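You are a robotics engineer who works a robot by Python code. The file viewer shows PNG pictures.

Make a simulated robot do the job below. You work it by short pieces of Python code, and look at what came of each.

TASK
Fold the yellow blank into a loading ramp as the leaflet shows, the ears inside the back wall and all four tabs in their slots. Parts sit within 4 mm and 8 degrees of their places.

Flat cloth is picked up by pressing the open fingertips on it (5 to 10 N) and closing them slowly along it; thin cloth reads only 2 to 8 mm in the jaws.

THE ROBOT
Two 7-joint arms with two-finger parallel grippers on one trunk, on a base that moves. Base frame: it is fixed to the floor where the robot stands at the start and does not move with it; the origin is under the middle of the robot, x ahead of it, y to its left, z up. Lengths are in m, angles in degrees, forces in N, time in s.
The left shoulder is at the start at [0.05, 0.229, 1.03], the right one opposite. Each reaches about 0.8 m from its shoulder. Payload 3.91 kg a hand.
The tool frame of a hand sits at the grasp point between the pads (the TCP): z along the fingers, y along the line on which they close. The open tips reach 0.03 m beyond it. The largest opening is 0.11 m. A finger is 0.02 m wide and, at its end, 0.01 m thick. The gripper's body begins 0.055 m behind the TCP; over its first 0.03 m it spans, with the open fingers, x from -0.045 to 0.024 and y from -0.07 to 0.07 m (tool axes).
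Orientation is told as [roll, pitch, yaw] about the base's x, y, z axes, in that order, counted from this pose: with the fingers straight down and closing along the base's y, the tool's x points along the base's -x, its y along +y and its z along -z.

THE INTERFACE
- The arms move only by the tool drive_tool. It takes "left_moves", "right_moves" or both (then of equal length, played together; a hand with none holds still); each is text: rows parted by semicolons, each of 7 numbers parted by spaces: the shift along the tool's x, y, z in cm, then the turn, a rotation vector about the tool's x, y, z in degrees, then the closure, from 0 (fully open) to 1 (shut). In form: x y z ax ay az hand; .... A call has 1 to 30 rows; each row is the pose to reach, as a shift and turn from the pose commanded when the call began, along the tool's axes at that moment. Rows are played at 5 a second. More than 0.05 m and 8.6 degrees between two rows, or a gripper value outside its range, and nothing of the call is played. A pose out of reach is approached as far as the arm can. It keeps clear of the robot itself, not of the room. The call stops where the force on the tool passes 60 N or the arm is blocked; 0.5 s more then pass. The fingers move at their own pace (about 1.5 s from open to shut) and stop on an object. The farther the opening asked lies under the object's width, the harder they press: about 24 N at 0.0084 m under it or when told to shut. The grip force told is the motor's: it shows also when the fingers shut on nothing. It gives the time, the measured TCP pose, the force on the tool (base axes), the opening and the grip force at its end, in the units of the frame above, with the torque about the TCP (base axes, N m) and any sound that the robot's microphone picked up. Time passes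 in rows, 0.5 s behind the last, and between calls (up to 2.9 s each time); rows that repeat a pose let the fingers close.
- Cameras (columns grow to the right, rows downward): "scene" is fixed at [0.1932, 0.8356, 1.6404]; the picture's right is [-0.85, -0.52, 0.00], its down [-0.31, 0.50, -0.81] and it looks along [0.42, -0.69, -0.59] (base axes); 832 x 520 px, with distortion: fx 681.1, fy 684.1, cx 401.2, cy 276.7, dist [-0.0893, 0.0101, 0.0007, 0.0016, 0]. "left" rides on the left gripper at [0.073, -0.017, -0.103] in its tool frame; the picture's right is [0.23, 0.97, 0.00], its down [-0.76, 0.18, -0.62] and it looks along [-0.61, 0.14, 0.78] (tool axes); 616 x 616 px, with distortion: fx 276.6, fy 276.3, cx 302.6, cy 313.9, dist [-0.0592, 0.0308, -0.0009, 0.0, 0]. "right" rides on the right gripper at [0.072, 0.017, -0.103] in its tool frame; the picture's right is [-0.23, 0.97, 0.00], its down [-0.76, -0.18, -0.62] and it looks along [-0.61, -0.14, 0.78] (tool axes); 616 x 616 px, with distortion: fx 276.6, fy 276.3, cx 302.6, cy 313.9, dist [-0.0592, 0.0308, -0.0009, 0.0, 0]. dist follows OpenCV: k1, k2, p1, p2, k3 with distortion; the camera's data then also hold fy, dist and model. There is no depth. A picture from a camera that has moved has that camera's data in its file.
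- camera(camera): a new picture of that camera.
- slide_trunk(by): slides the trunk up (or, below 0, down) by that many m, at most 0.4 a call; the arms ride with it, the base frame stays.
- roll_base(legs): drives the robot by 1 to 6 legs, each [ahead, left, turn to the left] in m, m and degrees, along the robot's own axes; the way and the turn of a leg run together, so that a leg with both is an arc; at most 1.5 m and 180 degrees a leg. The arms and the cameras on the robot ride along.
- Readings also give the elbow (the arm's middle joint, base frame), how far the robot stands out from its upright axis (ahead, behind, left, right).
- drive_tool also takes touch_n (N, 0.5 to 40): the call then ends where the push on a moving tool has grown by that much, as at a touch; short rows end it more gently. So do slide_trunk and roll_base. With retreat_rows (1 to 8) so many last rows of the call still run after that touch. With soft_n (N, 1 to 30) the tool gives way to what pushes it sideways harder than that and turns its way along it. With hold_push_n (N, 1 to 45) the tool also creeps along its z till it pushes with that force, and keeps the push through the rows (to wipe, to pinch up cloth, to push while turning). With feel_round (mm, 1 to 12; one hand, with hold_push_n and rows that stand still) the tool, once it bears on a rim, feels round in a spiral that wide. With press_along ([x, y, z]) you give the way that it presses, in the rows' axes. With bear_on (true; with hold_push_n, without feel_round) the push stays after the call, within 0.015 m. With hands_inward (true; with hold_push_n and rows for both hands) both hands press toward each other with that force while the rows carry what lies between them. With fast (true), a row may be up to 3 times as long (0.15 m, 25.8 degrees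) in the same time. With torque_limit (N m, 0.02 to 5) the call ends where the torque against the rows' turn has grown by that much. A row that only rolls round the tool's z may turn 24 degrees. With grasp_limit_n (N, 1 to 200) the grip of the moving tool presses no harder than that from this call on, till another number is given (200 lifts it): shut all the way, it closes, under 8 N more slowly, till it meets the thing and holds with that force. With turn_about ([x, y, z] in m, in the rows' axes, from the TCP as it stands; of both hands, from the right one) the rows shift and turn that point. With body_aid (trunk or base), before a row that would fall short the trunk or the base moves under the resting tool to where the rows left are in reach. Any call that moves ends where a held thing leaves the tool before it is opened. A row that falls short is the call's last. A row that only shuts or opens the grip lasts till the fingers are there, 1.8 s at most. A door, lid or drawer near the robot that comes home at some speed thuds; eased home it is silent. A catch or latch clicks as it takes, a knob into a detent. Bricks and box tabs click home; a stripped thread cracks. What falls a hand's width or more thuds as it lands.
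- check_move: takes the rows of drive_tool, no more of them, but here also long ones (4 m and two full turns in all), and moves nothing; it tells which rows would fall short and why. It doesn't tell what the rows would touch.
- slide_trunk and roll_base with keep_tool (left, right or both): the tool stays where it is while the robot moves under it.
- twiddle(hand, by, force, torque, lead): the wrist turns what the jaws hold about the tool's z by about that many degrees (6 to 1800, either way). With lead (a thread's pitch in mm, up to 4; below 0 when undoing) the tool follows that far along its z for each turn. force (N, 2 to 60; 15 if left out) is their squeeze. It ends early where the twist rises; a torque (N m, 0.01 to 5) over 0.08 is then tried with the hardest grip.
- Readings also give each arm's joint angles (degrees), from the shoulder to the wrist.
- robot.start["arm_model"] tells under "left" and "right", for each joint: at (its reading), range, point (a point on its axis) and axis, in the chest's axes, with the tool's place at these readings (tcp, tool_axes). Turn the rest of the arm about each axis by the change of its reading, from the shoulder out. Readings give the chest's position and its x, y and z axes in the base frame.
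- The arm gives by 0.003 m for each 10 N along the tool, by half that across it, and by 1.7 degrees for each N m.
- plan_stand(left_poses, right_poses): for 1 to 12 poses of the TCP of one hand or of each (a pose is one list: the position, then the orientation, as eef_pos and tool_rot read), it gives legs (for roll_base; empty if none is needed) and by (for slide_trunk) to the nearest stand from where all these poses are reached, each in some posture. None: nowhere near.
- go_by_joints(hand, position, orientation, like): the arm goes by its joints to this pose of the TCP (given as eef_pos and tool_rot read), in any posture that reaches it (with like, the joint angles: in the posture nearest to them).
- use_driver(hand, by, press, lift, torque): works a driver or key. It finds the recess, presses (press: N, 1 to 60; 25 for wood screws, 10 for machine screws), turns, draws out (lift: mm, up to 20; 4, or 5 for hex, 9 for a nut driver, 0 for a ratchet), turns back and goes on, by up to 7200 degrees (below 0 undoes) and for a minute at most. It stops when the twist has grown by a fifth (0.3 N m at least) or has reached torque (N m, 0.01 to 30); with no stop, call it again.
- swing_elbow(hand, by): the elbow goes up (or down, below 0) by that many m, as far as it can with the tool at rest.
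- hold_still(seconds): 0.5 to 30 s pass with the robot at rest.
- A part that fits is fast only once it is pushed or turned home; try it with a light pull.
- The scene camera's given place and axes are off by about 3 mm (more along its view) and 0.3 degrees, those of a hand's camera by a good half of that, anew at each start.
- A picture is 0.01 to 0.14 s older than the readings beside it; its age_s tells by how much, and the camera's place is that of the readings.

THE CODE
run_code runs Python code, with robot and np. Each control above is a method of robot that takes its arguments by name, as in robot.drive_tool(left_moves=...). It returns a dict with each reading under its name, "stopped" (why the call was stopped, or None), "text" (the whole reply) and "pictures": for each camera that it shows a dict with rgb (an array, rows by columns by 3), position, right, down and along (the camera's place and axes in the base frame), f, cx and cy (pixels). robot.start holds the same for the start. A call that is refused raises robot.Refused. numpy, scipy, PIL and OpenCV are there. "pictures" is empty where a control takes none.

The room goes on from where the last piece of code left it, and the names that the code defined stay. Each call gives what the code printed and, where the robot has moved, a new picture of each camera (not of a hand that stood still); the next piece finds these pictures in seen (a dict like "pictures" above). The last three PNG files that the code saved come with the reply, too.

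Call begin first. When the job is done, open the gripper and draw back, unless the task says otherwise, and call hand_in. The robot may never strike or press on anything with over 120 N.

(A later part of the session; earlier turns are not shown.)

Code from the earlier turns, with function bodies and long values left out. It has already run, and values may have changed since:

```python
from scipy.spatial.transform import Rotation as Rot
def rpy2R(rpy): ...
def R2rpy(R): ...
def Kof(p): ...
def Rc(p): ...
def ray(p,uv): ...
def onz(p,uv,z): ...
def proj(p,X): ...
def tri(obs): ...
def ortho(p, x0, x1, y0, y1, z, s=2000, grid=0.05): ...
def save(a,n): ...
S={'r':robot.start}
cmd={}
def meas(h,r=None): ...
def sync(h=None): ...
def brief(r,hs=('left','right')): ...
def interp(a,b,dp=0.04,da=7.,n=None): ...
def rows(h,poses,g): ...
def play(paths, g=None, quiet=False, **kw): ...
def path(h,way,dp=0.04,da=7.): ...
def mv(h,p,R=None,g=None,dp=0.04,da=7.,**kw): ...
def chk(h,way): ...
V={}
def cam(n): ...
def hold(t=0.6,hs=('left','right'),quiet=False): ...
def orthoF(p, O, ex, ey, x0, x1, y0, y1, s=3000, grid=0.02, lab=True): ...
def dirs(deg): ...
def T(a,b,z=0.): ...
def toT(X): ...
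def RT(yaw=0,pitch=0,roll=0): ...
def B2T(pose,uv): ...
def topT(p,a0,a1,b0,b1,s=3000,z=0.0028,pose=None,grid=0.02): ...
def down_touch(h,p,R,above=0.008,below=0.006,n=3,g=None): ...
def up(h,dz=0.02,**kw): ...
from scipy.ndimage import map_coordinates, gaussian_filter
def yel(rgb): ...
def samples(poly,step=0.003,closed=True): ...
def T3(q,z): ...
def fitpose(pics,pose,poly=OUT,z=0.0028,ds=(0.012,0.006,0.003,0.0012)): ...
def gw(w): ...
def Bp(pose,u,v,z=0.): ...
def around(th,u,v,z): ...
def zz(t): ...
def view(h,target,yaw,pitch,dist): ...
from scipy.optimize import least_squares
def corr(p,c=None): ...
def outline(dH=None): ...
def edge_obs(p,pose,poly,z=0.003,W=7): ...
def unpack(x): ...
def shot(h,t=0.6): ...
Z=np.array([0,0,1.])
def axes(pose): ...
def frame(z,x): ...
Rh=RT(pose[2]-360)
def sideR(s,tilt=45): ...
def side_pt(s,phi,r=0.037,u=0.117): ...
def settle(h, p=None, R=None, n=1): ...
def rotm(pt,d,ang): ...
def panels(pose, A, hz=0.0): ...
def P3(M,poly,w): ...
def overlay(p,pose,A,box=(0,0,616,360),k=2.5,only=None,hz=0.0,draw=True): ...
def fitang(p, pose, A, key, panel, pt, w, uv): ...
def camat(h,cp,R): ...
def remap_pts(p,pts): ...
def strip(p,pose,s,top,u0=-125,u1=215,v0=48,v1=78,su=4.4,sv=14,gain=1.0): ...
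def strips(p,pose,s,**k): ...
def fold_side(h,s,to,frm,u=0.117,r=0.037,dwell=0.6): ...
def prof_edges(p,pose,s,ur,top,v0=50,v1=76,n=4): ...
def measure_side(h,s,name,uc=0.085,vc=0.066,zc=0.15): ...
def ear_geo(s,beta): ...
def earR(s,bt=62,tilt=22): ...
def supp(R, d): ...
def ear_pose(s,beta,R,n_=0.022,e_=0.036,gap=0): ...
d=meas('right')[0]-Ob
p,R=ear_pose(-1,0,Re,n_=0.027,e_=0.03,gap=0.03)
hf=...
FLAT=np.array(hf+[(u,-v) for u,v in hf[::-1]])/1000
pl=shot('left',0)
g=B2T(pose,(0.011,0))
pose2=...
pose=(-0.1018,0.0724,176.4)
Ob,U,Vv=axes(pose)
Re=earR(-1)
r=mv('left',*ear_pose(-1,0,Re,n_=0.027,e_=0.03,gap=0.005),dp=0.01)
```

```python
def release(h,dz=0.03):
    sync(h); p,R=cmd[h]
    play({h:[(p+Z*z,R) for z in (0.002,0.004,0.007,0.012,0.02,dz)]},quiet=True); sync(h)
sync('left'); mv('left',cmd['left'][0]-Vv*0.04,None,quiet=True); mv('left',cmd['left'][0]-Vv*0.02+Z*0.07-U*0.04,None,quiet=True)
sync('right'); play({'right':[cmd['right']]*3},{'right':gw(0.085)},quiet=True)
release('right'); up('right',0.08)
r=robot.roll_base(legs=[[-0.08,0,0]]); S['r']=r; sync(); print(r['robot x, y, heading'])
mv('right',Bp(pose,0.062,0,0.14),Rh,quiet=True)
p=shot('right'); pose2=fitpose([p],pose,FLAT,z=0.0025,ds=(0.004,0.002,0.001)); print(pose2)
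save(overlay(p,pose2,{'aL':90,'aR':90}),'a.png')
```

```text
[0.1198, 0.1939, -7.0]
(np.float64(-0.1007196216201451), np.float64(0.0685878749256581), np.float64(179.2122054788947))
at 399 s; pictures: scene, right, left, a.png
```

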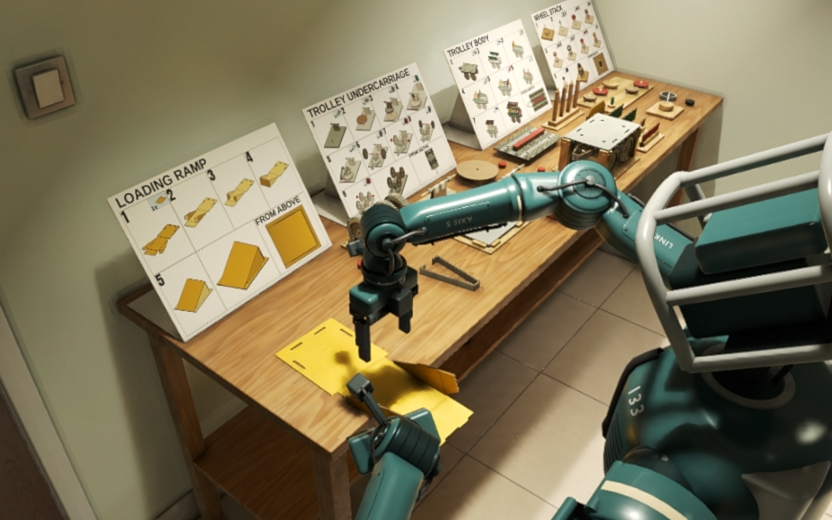

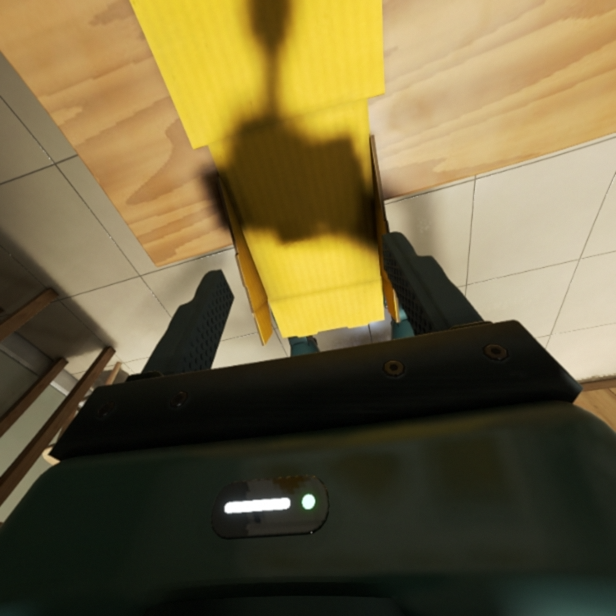

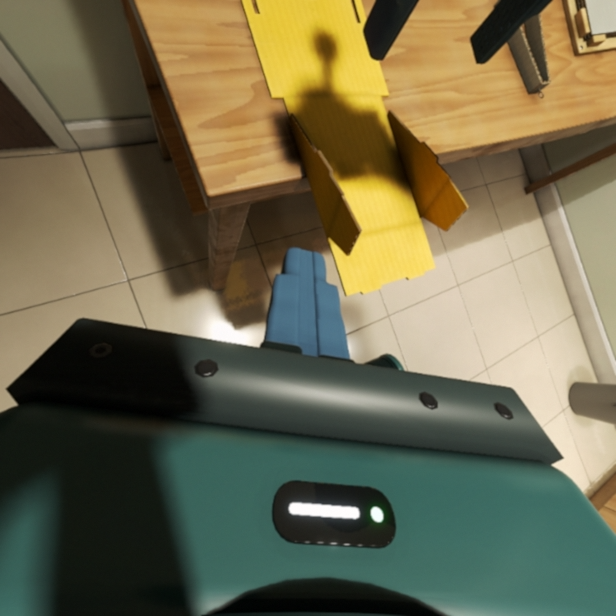

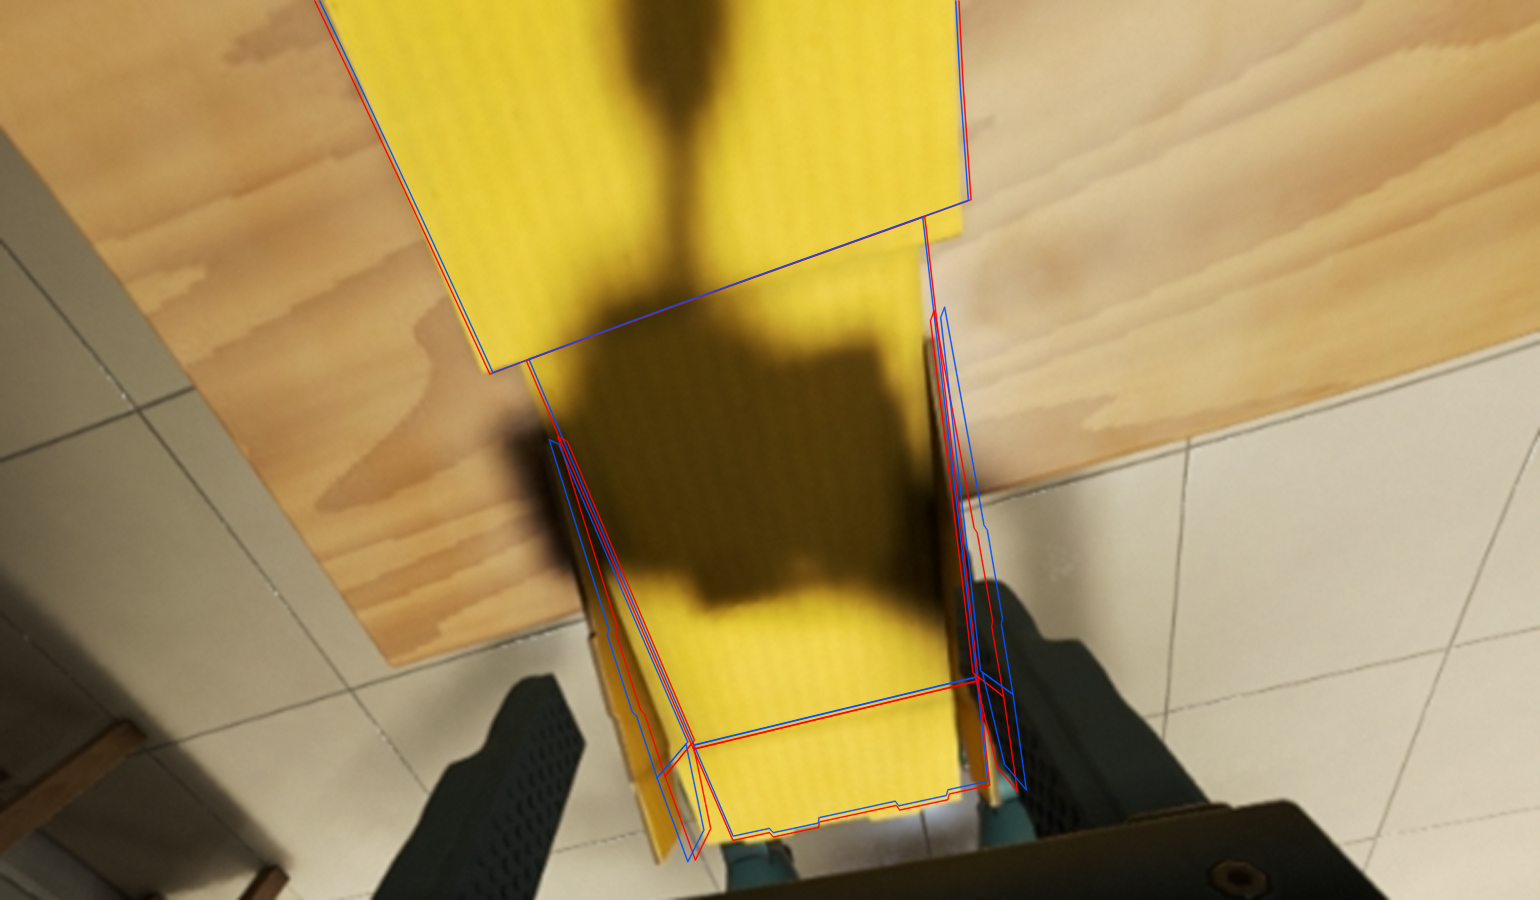

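```python
BASE_E=[((-155,-72.2),(-155,72.2)),((-155,72.2),(0.5,72.2)),((0.5,72.2),(0.5,61)),((1,60),(20,60)),((20,-60),(1,-60)),((0.5,-61),(0.5,-72.2)),((0.5,-72.2),(-155,-72.2))]
BACK_E=[((160,60),(206.5,60)),((206.5,60),(206.5,42)),((209.7,41),(209.7,19)),((206.5,18),(206.5,-18)),((209.7,-19),(209.7,-41)),((206.5,-42),(206.5,-60)),((206.5,-60),(160,-60))]
def fit2(p,pose,E,Ws=(10,6,4),z=0.0025,verbose=True):
    img=p['rgb'].astype(float); x=np.array([pose[0]*1000,pose[1]*1000,pose[2]]); x0=x.copy()
    for W in Ws:
        ps=(x[0]/1000,x[1]/1000,x[2]); Q=[];UV=[];NN=[]
        for a,b in E:
            a=np.array(a)/1000;b=np.array(b)/1000;L=np.linalg.norm(b-a); d=(b-a)/L; nin=np.array([d[1],-d[0]])
            for t in np.arange(0.003,L-0.0025,0.003 if L<0.05 else 0.006):
                q=a+d*t; X=T3(B2T(ps,[q,q+d*0.001,q+nin*0.001]),z)
                if ((X[0]-p['position'])@Rc(p)[2])<0.05: continue
                u=proj(p,X); tg=u[1]-u[0]; tg/=np.linalg.norm(tg); nn=np.array([tg[1],-tg[0]])
                if nn@(u[2]-u[0])<0: nn=-nn
                if not(W+2<u[0,0]<img.shape[1]-W-2 and W+2<u[0,1]<img.shape[0]-W-2): continue
                s=np.arange(-W,W+.01,.25); pts=u[0]+s[:,None]*nn
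                pr=np.stack([map_coordinates(img[...,c],pts[:,::-1].T,order=1) for c in range(3)],1)
                o,ii=pr[:5].mean(0),pr[-5:].mean(0)
                if ii[2]/(ii[1]+1)>0.47 or ii[1]<50 or ii[1]/ii[0]<0.7 or o[2]/(o[1]+1)<ii[2]/ii[1]+0.12 or o[0]<o[1]*0.95 or o[0]<35: continue
                dist=np.linalg.norm(pr-ii,axis=1); thr=0.5*dist.max()
                k=np.where(dist>thr)[0].max()
                if k>=len(s)-3: continue
                s0=s[k]+.25*(dist[k]-thr)/(dist[k]-dist[k+1])
                Q.append(q);UV.append(u[0]+s0*nn);NN.append(nn)
        Q,UV,NN=map(np.array,(Q,UV,NN))
        def res(x): return np.r_[((proj(p,T3(B2T((x[0]/1000,x[1]/1000,x[2]),Q),z))-UV)*NN).sum(1),(x-x0)*0.02]
        o=least_squares(res,x,loss='cauchy',f_scale=0.5*W/4); x=o.x
    if verbose: print('fit',x.round(2),len(Q),'med',np.median(np.abs(o.fun)).round(2))
    return (x[0]/1000,x[1]/1000,x[2])
pr=p; pl=shot('left',0)
g=(-0.105,0.071,176.4)
poseR=fit2(pr,g,BASE_E+BACK_E); poseL=fit2(pl,g,BASE_E+BACK_E)
fit2(V['h1'],(-0.1025,0.0705,176.4),BASE_E+BACK_E)
save(overlay(pr,poseR,{'aL':90,'aR':90}),'a.png'); save(overlay(pl,poseL,{'aL':90,'aR':90}),'b.png')
```

```text
fit [-103.57   71.08  176.27] 79 med 0.13
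fit [-102.53   69.85  176.35] 59 med 0.11
fit [-102.07   70.11  176.44] 28 med 0.18
at 399 s; pictures: a.png, b.png
```

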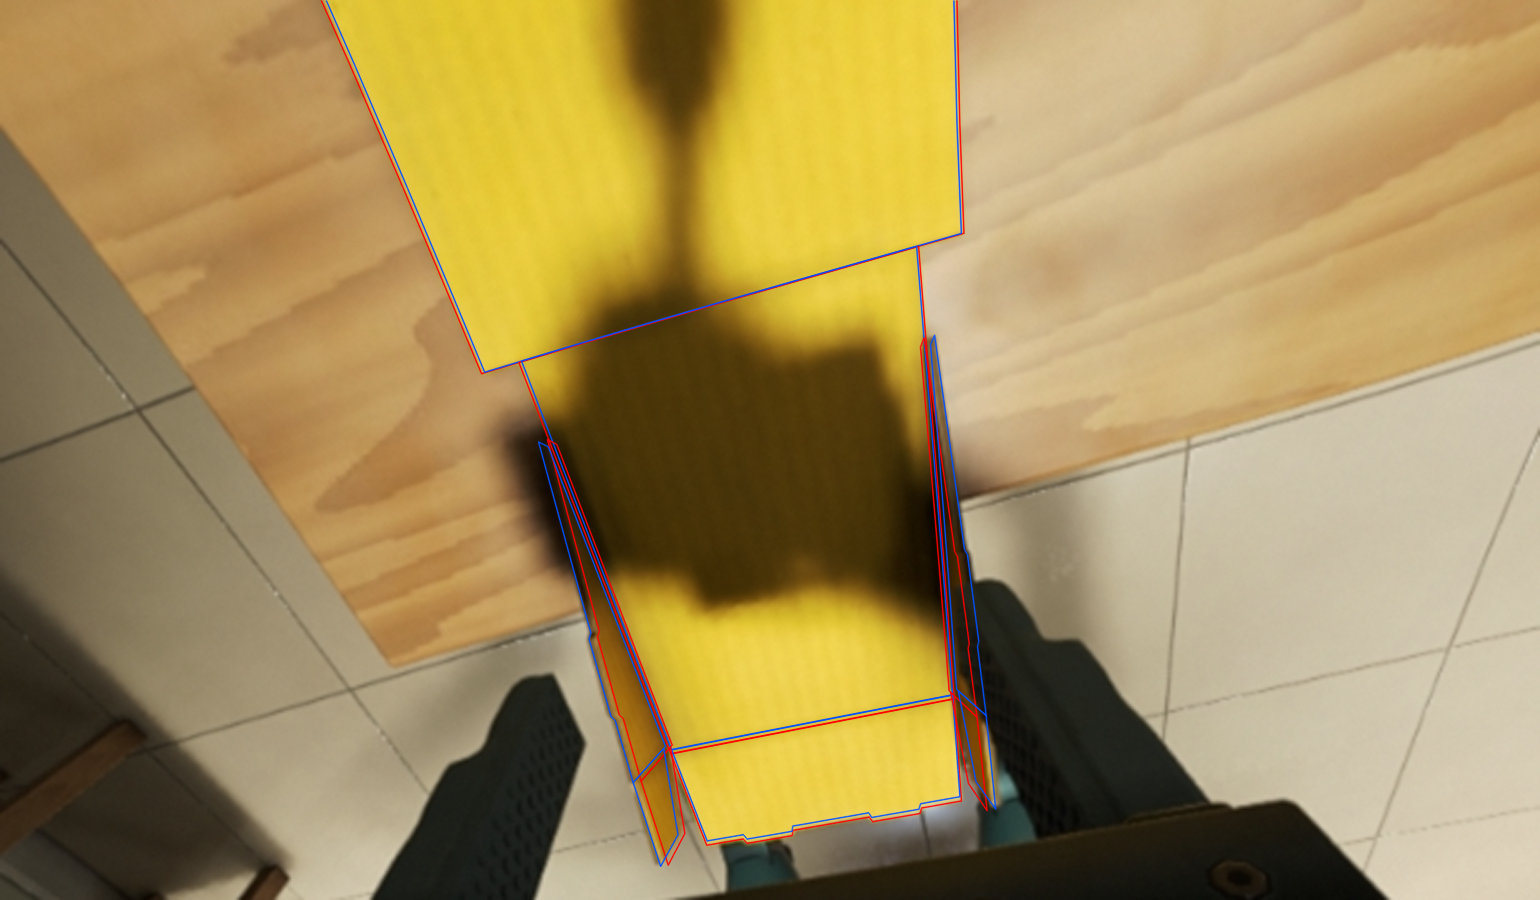

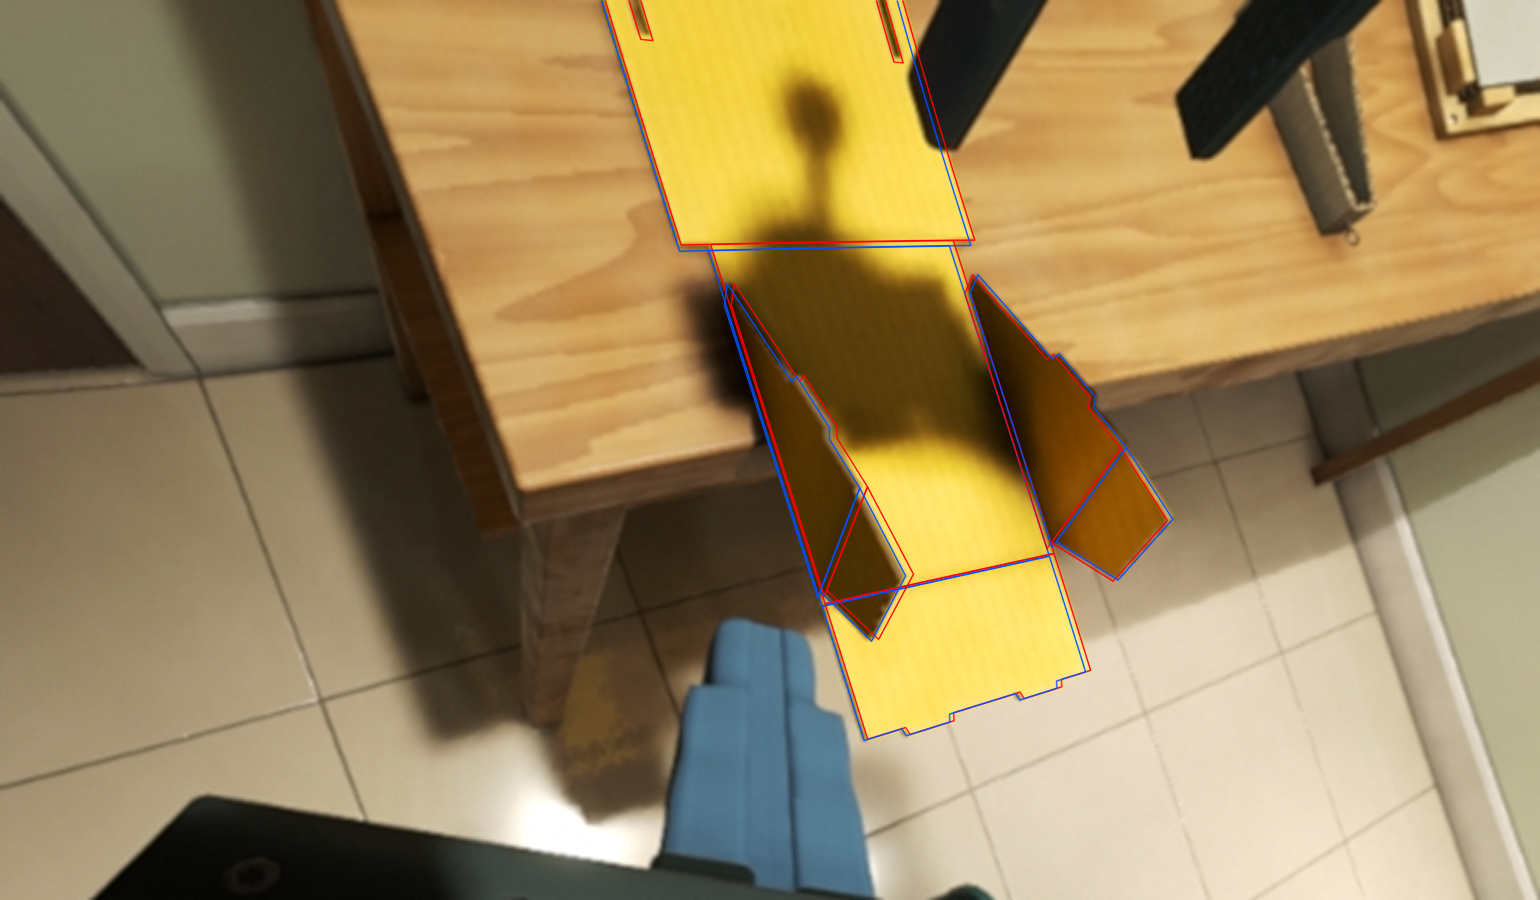

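```python
pose=(-0.1029,0.0704,176.35); Ob,U,Vv=axes(pose)
def set_holder(h,u=0.058,w=0.0955,F=15):
    Rr=RT(pose[2]); 
    mv(h,Bp(pose,u,0,0.10),Rr,g=gw(0.08),quiet=True)
    mv(h,Bp(pose,u,0,0.040),Rr,dp=0.02,quiet=True); settle(h,Bp(pose,u,0,0.039),Rr)
    play({h:[cmd[h]]*4},{h:gw(w)},quiet=True); hold(0.6,quiet=True)
    mv(h,cmd[h][0]-Z*0.012,None,dp=0.001,touch_n=3,quiet=True)
    play({h:[cmd[h]]*8},hold_push_n=F,bear_on=True)
    d=meas(h)[0]-Ob; print('holder uv',round(d@U,4),round(d@Vv,4))
set_holder('right')
Re=earR(-1)
p,R=ear_pose(-1,0,Re,n_=0.026,e_=0.032,gap=0.03)
mv('left',p+Z*0.04,R,quiet=True); mv('left',p,R,quiet=True); settle('left')
mv('left',*ear_pose(-1,0,Re,n_=0.026,e_=0.032,gap=0.004),dp=0.01); print(cmd['left'][0])
pl=shot('left'); poseL=fit2(pl,pose,BASE_E+BACK_E)
save(overlay(pl,poseL,{'aL':90,'aR':90}),'a.png')
```

```text
t 408.2 stopped: None
  right [0.6601, 0.1273, 0.8117] [0.1, 0.1, 168.6] F [-2.4, -1.6, 15.0] T [-0.09, 0.11, -0.02] w 0.0956 gf 0.0
  >> right joints allow a turn about the tool's z of: [120.0, -230.0]
holder uv 0.0556 0.0012
t 412.3 stopped: None
  left [0.562, 0.236, 0.8362] [15.2, 47.7, 154.3] F [-1.1, 0.5, 0.4] T [-0.02, -0.03, 0.01] w 0.0 gf 16.5
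  >> left joints allow a turn about the tool's z of: [290.0, -170.0]
[0.5637 0.2362 0.8373]
fit [-100.43   70.36  176.42] 28 med 0.1
at 413 s; pictures: scene, right, left, a.png
```

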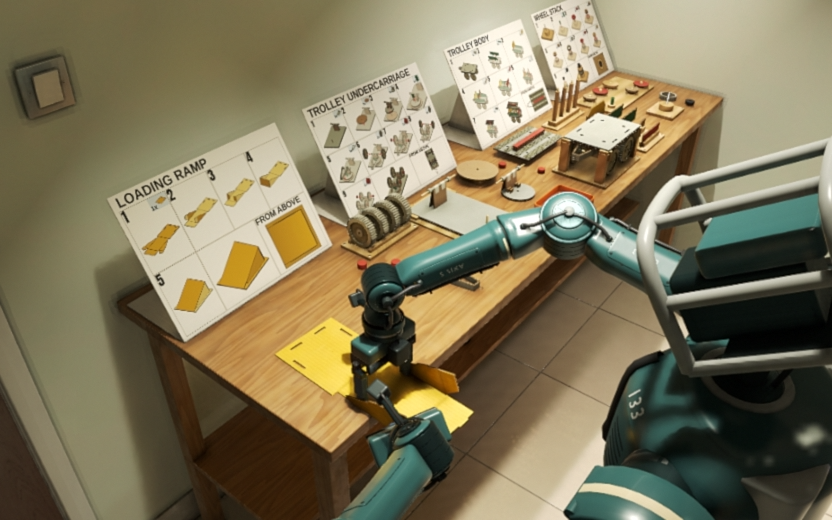

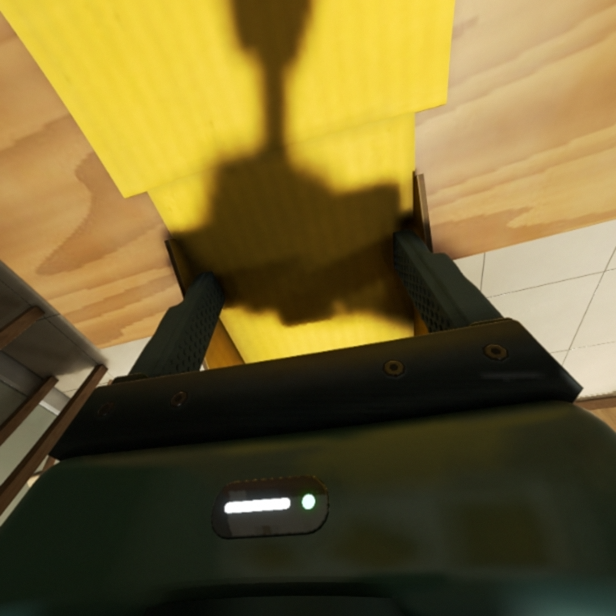

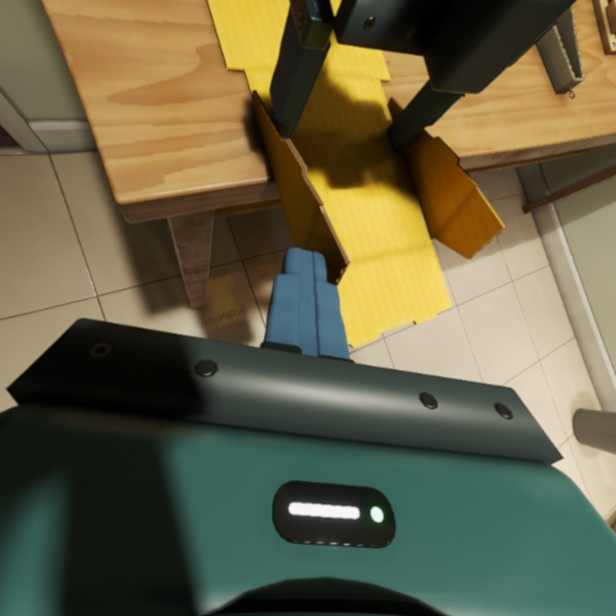

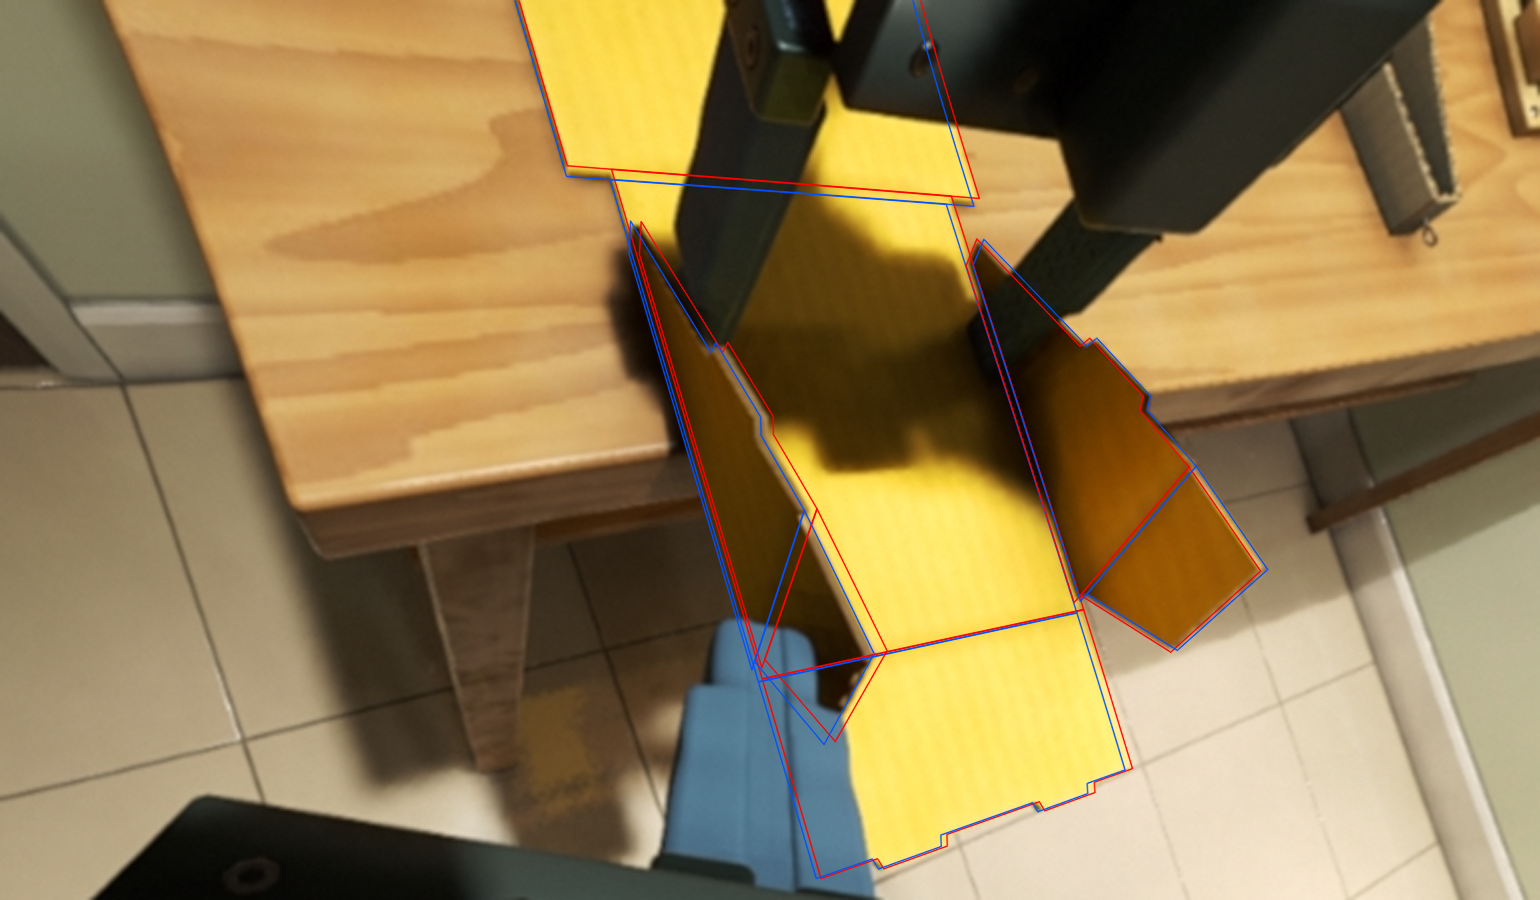

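```python
pose=poseL; Ob,U,Vv=axes(pose); sync('left')
def fold_ear(h,s,to,frm,dwell=2):
    Re=earR(s)
    def ep(b,gap=0): return ear_pose(s,b,Re,n_=np.interp(b,[0,60,120],[0.026,0.025,0.021]),e_=np.interp(b,[0,90],[0.032,0.034]),gap=gap)
    way=path(h,[ep(frm)],dp=0.006)+[ep(b) for b in np.linspace(frm,to,int((to-frm)/7)+2)[1:]]
    rr=play({h:way},touch_n=6,quiet=True)
    if rr['stopped']: print(rr['stopped'])
    hold(dwell,[h]); a=shot(h,0)
    play({h:[ep(b) for b in np.linspace(to,70,7)[1:]]},quiet=True)
    mv(h,*ep(70,0.015),dp=0.01,quiet=True)
    return a,shot(h,0.6)
V['e1'],V['e2']=fold_ear('left',-1,120,0)
save(overlay(V['e1'],pose,{'aL':90,'aR':90,'eL':120}),'a.png'); save(overlay(V['e2'],pose,{'aL':90,'aR':90,'eL':90}),'b.png')
```

```text
stopped in row 15 (left hand): the force on the tool changed by as much as was asked; the commanded pose now lies on the row's line, as far along as the tool got
t 418.4 stopped: None
  left [0.5636, 0.1972, 0.8377] [14.8, 47.2, 153.9] F [-1.2, 1.6, -0.1] T [0.04, 0.04, 0.0] w 0.0 gf 16.5
at 422 s; pictures: scene, left, a.png, b.png
```

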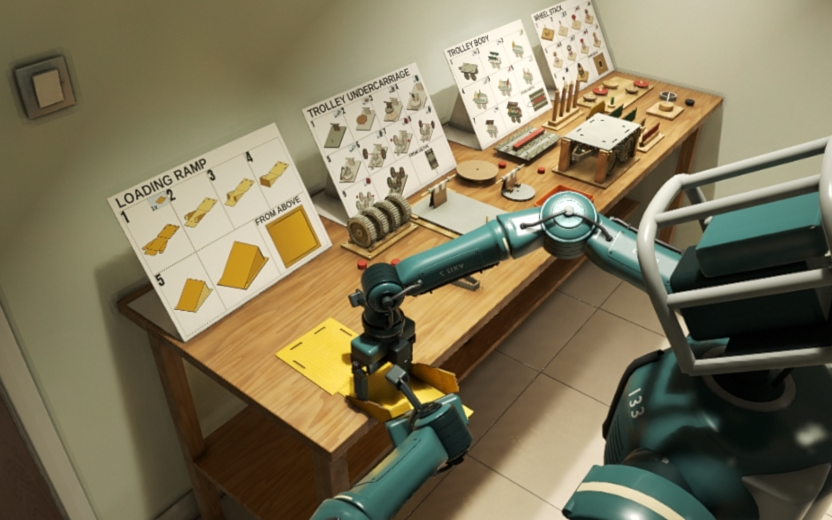

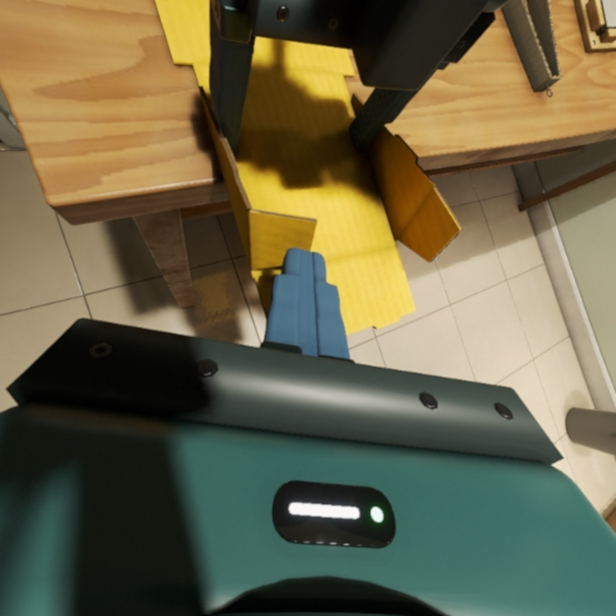

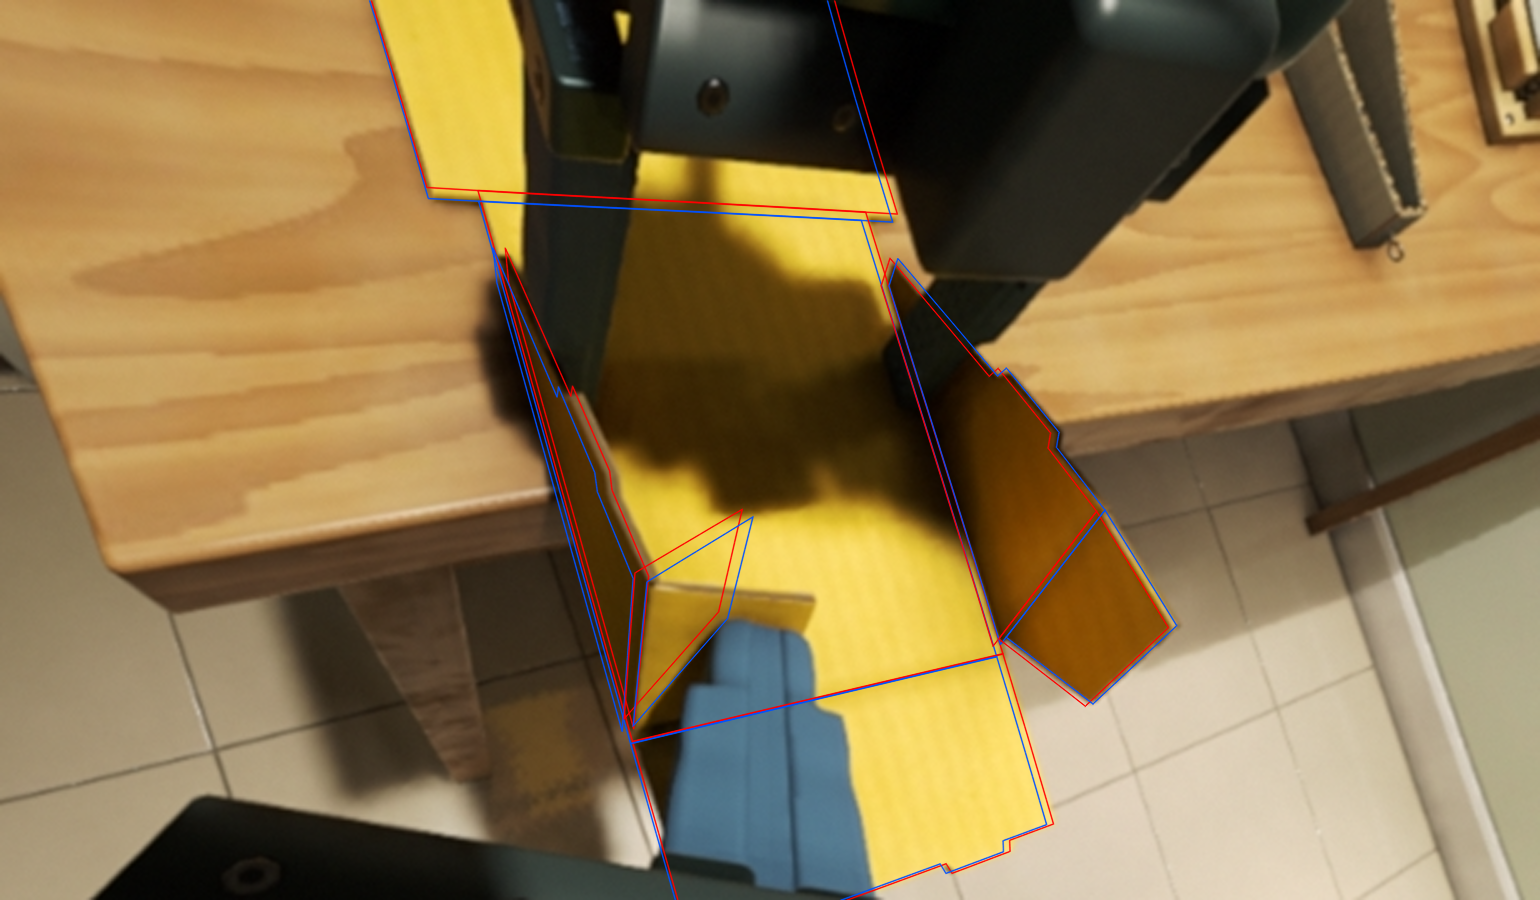

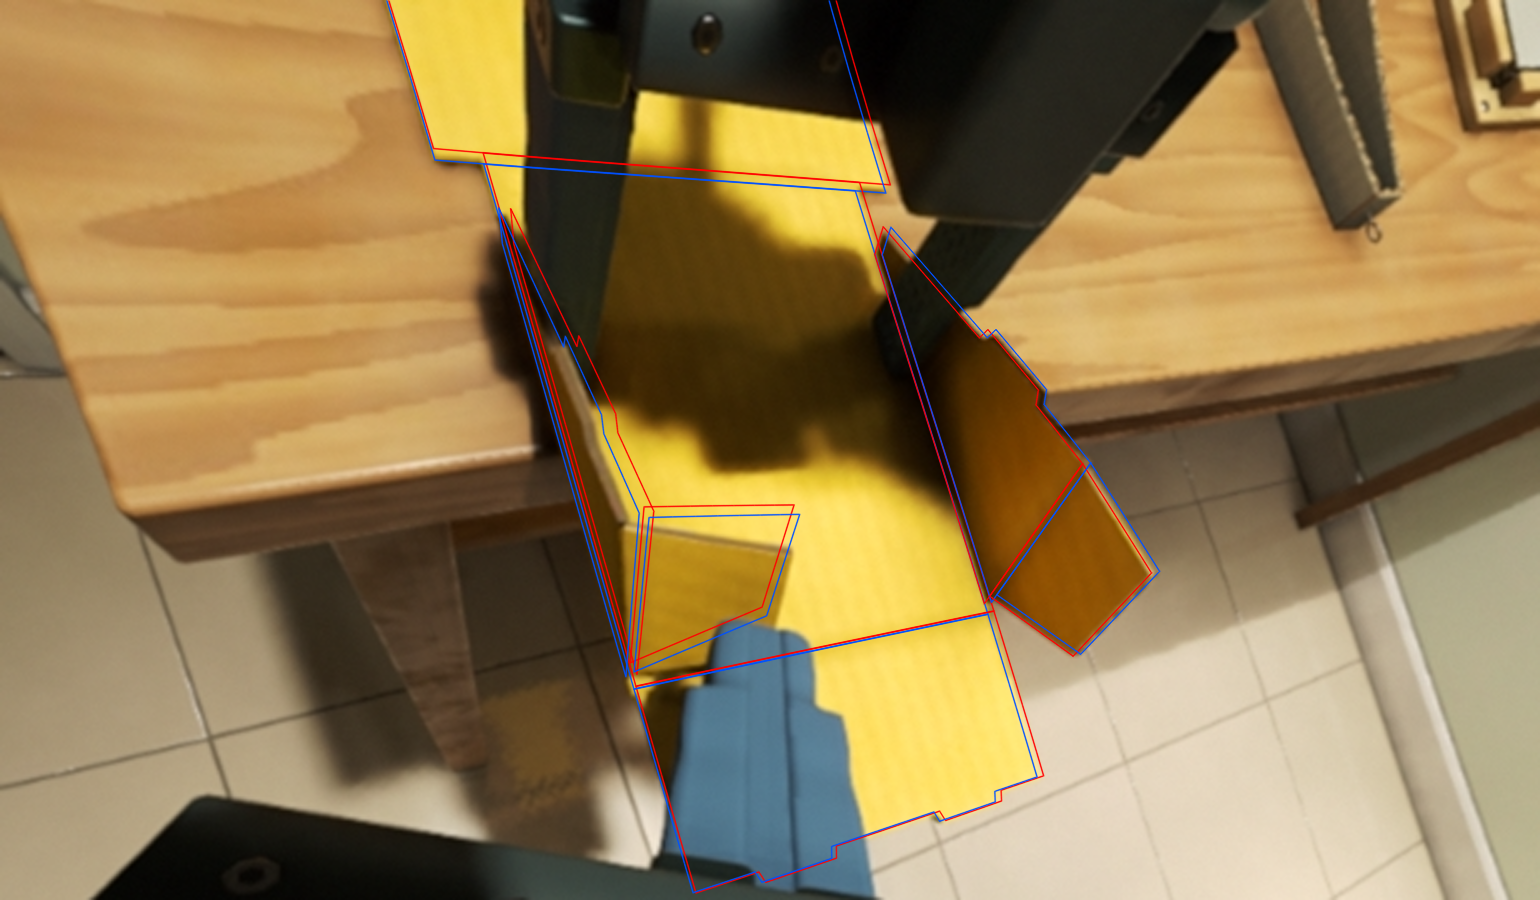

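```python
def about(pt,axis,ang,ps):
    Rm=Rot.from_rotvec(np.array(axis)/np.linalg.norm(axis)*ang,degrees=True).as_matrix()
    return pt+Rm@(ps[0]-pt),Rm@ps[1]
def ear_roll(h,s,frm,to,dwell=2,bt=55,n_=0.024,e_=0.032,back=40):
    A_,e,n,m=ear_geo(s,frm); ax=e*np.sign(np.cross(n,-m)@e)
    p0=ear_pose(s,frm,earR(s,bt),n_=n_,e_=e_)
    f=lambda b: about(A_,ax,b-frm,p0)
    way=path(h,[f(frm-15)],dp=0.01)+[f(b) for b in np.linspace(frm-15,to,int((to-frm+15)/6)+2)[1:]]
    rr=play({h:way},touch_n=10,quiet=True)
    if rr['stopped'] or 'out of reach' in rr['text']: brief(rr,[h]); return None,None
    hold(dwell,[h]); a=shot(h,0)
    play({h:[f(b) for b in np.linspace(to,to-back,8)[1:]]},quiet=True)
    mv(h,cmd[h][0]-cmd[h][1][:,2]*0.015,None,dp=0.01,quiet=True)
    return a,shot(h,0.6)
V['e1'],V['e2']=ear_roll('left',-1,80,120)
save(overlay(V['e1'],pose,{'aL':86,'aR':90,'eL':120}),'a.png'); save(overlay(V['e2'],pose,{'aL':86,'aR':90,'eL':90}),'b.png')
```

```text
t 427.2 stopped: None
  left [0.5738, 0.1733, 0.8278] [-2.3, 45.9, 172.1] F [-1.3, -0.1, -0.2] T [0.03, 0.02, 0.02] w 0.0 gf 16.9
at 430 s; pictures: scene, left, a.png, b.png
```

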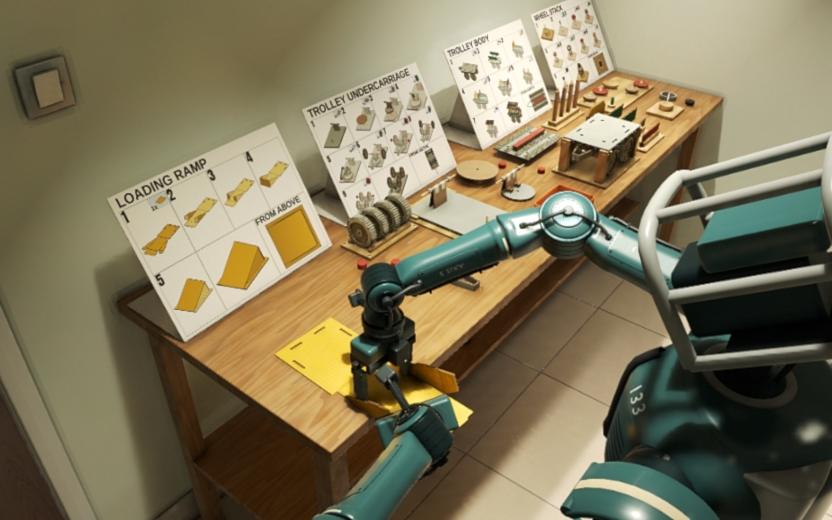

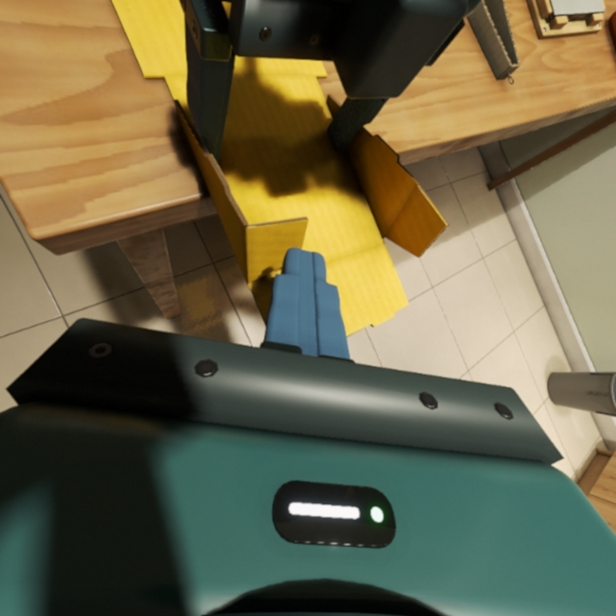

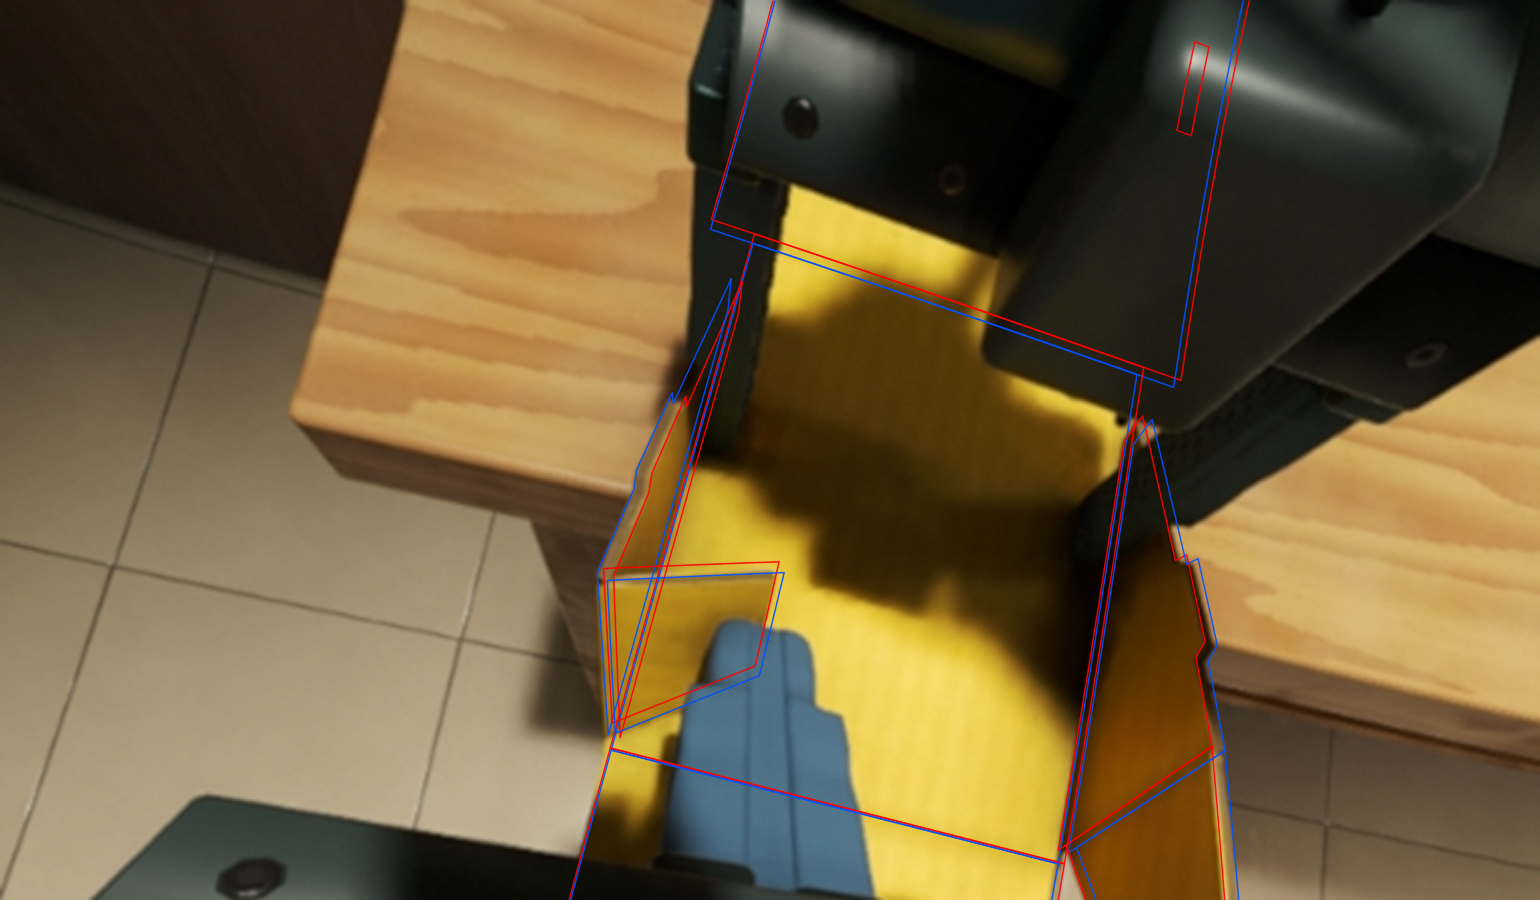

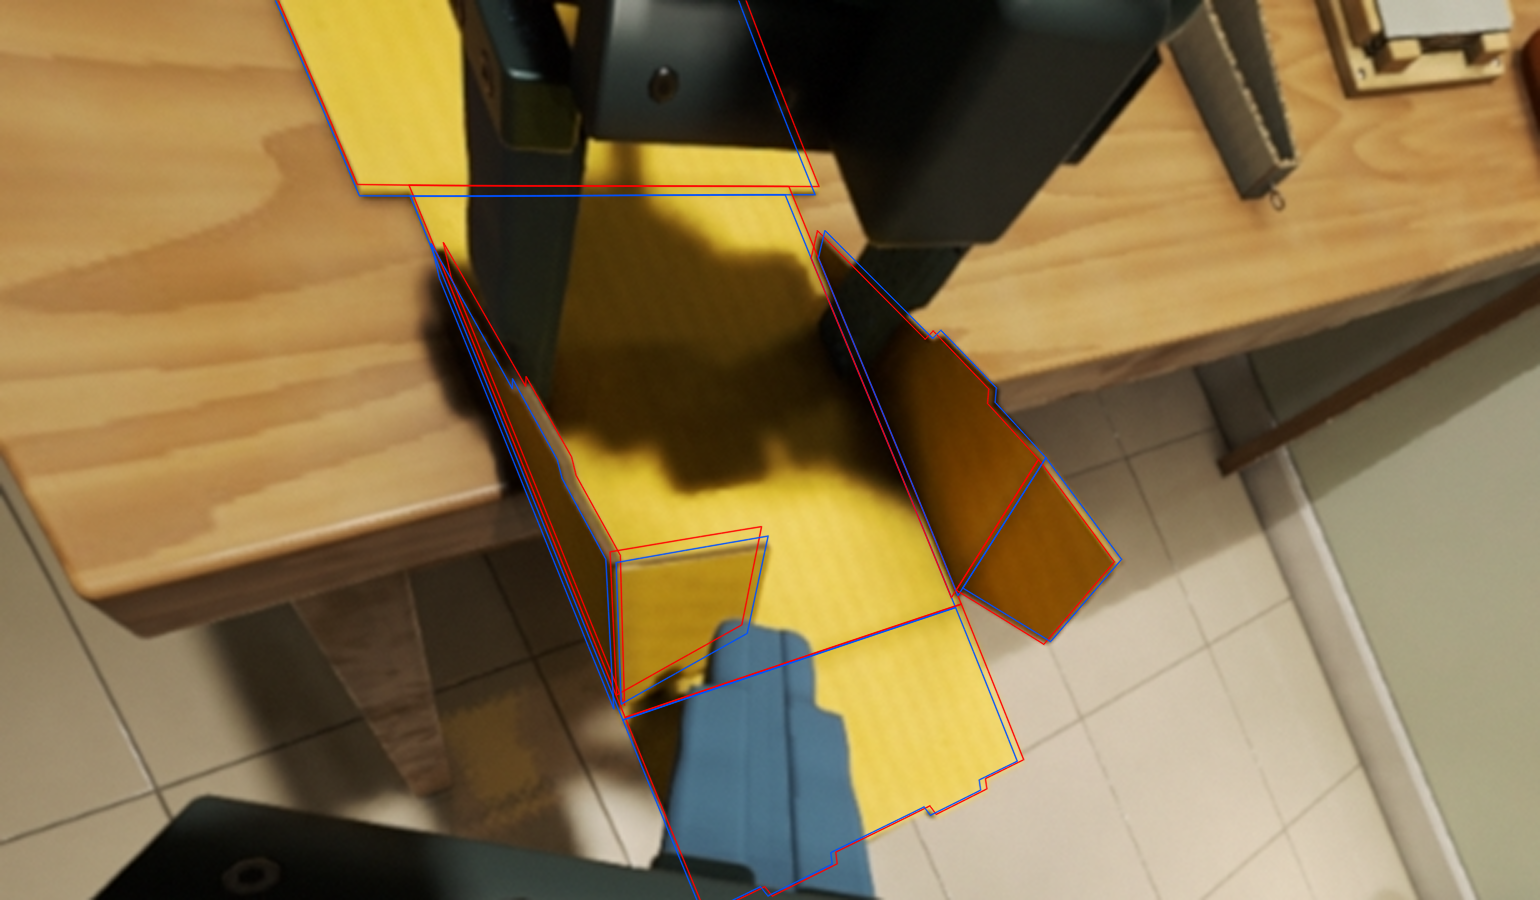

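```python
mv('left',cmd['left'][0]-cmd['left'][1][:,2]*0.04+Z*0.03-Vv*0.05,None,quiet=True)
sync('right'); play({'right':[cmd['right']]*3},{'right':gw(0.08)},quiet=True)
release('right'); up('right',0.09)
mv('right',T(-0.26,-0.14,0.17),RT(-130),g=1.0,quiet=True)
mv('left',Bp(pose,0.12,-0.05,0.16),RT(pose[2]),g=gw(0.08),quiet=True)
mv('left',Bp(pose,0.058,0,0.14),RT(pose[2]),quiet=True)
pl=shot('left'); pose=fit2(pl,pose,BASE_E+BACK_E); Ob,U,Vv=axes(pose)
set_holder('left')
Re=earR(1,bt=40)
p,R=ear_pose(1,0,Re,n_=0.026,e_=0.032,gap=0.03)
mv('right',p+Z*0.04,R,quiet=True); mv('right',p,R,quiet=True); settle('right')
mv('right',*ear_pose(1,0,Re,n_=0.026,e_=0.032,gap=0.005),dp=0.01); print(cmd['right'][0])
pr=shot('right'); poseR=fit2(pr,pose,BASE_E+BACK_E)
save(overlay(pr,poseR,{'aL':86.5,'aR':90,'eL':89}),'a.png')
```

```text
fit [-101.74   70.7   176.62] 45 med 0.1
t 451.3 stopped: None
  left [0.6595, 0.13, 0.8127] [0.0, 0.0, 169.5] F [-2.1, 2.6, 14.4] T [0.12, 0.07, -0.04] w 0.0955 gf 0.1
  >> left joints allow a turn about the tool's z of: [220.0, -130.0]
holder uv 0.0578 -0.0013
t 456.2 stopped: None
  right [0.5347, 0.0561, 0.8367] [-26.9, 50.7, -164.2] F [0.1, 0.0, 0.8] T [0.0, 0.02, -0.03] w 0.0 gf 18.8
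  >> right joints allow a turn about the tool's z of: [180.0, -270.0]
[0.5345 0.0555 0.8356]
fit [-102.93   70.94  176.11] 62 med 0.22
at 457 s; pictures: scene, right, left, a.png
```

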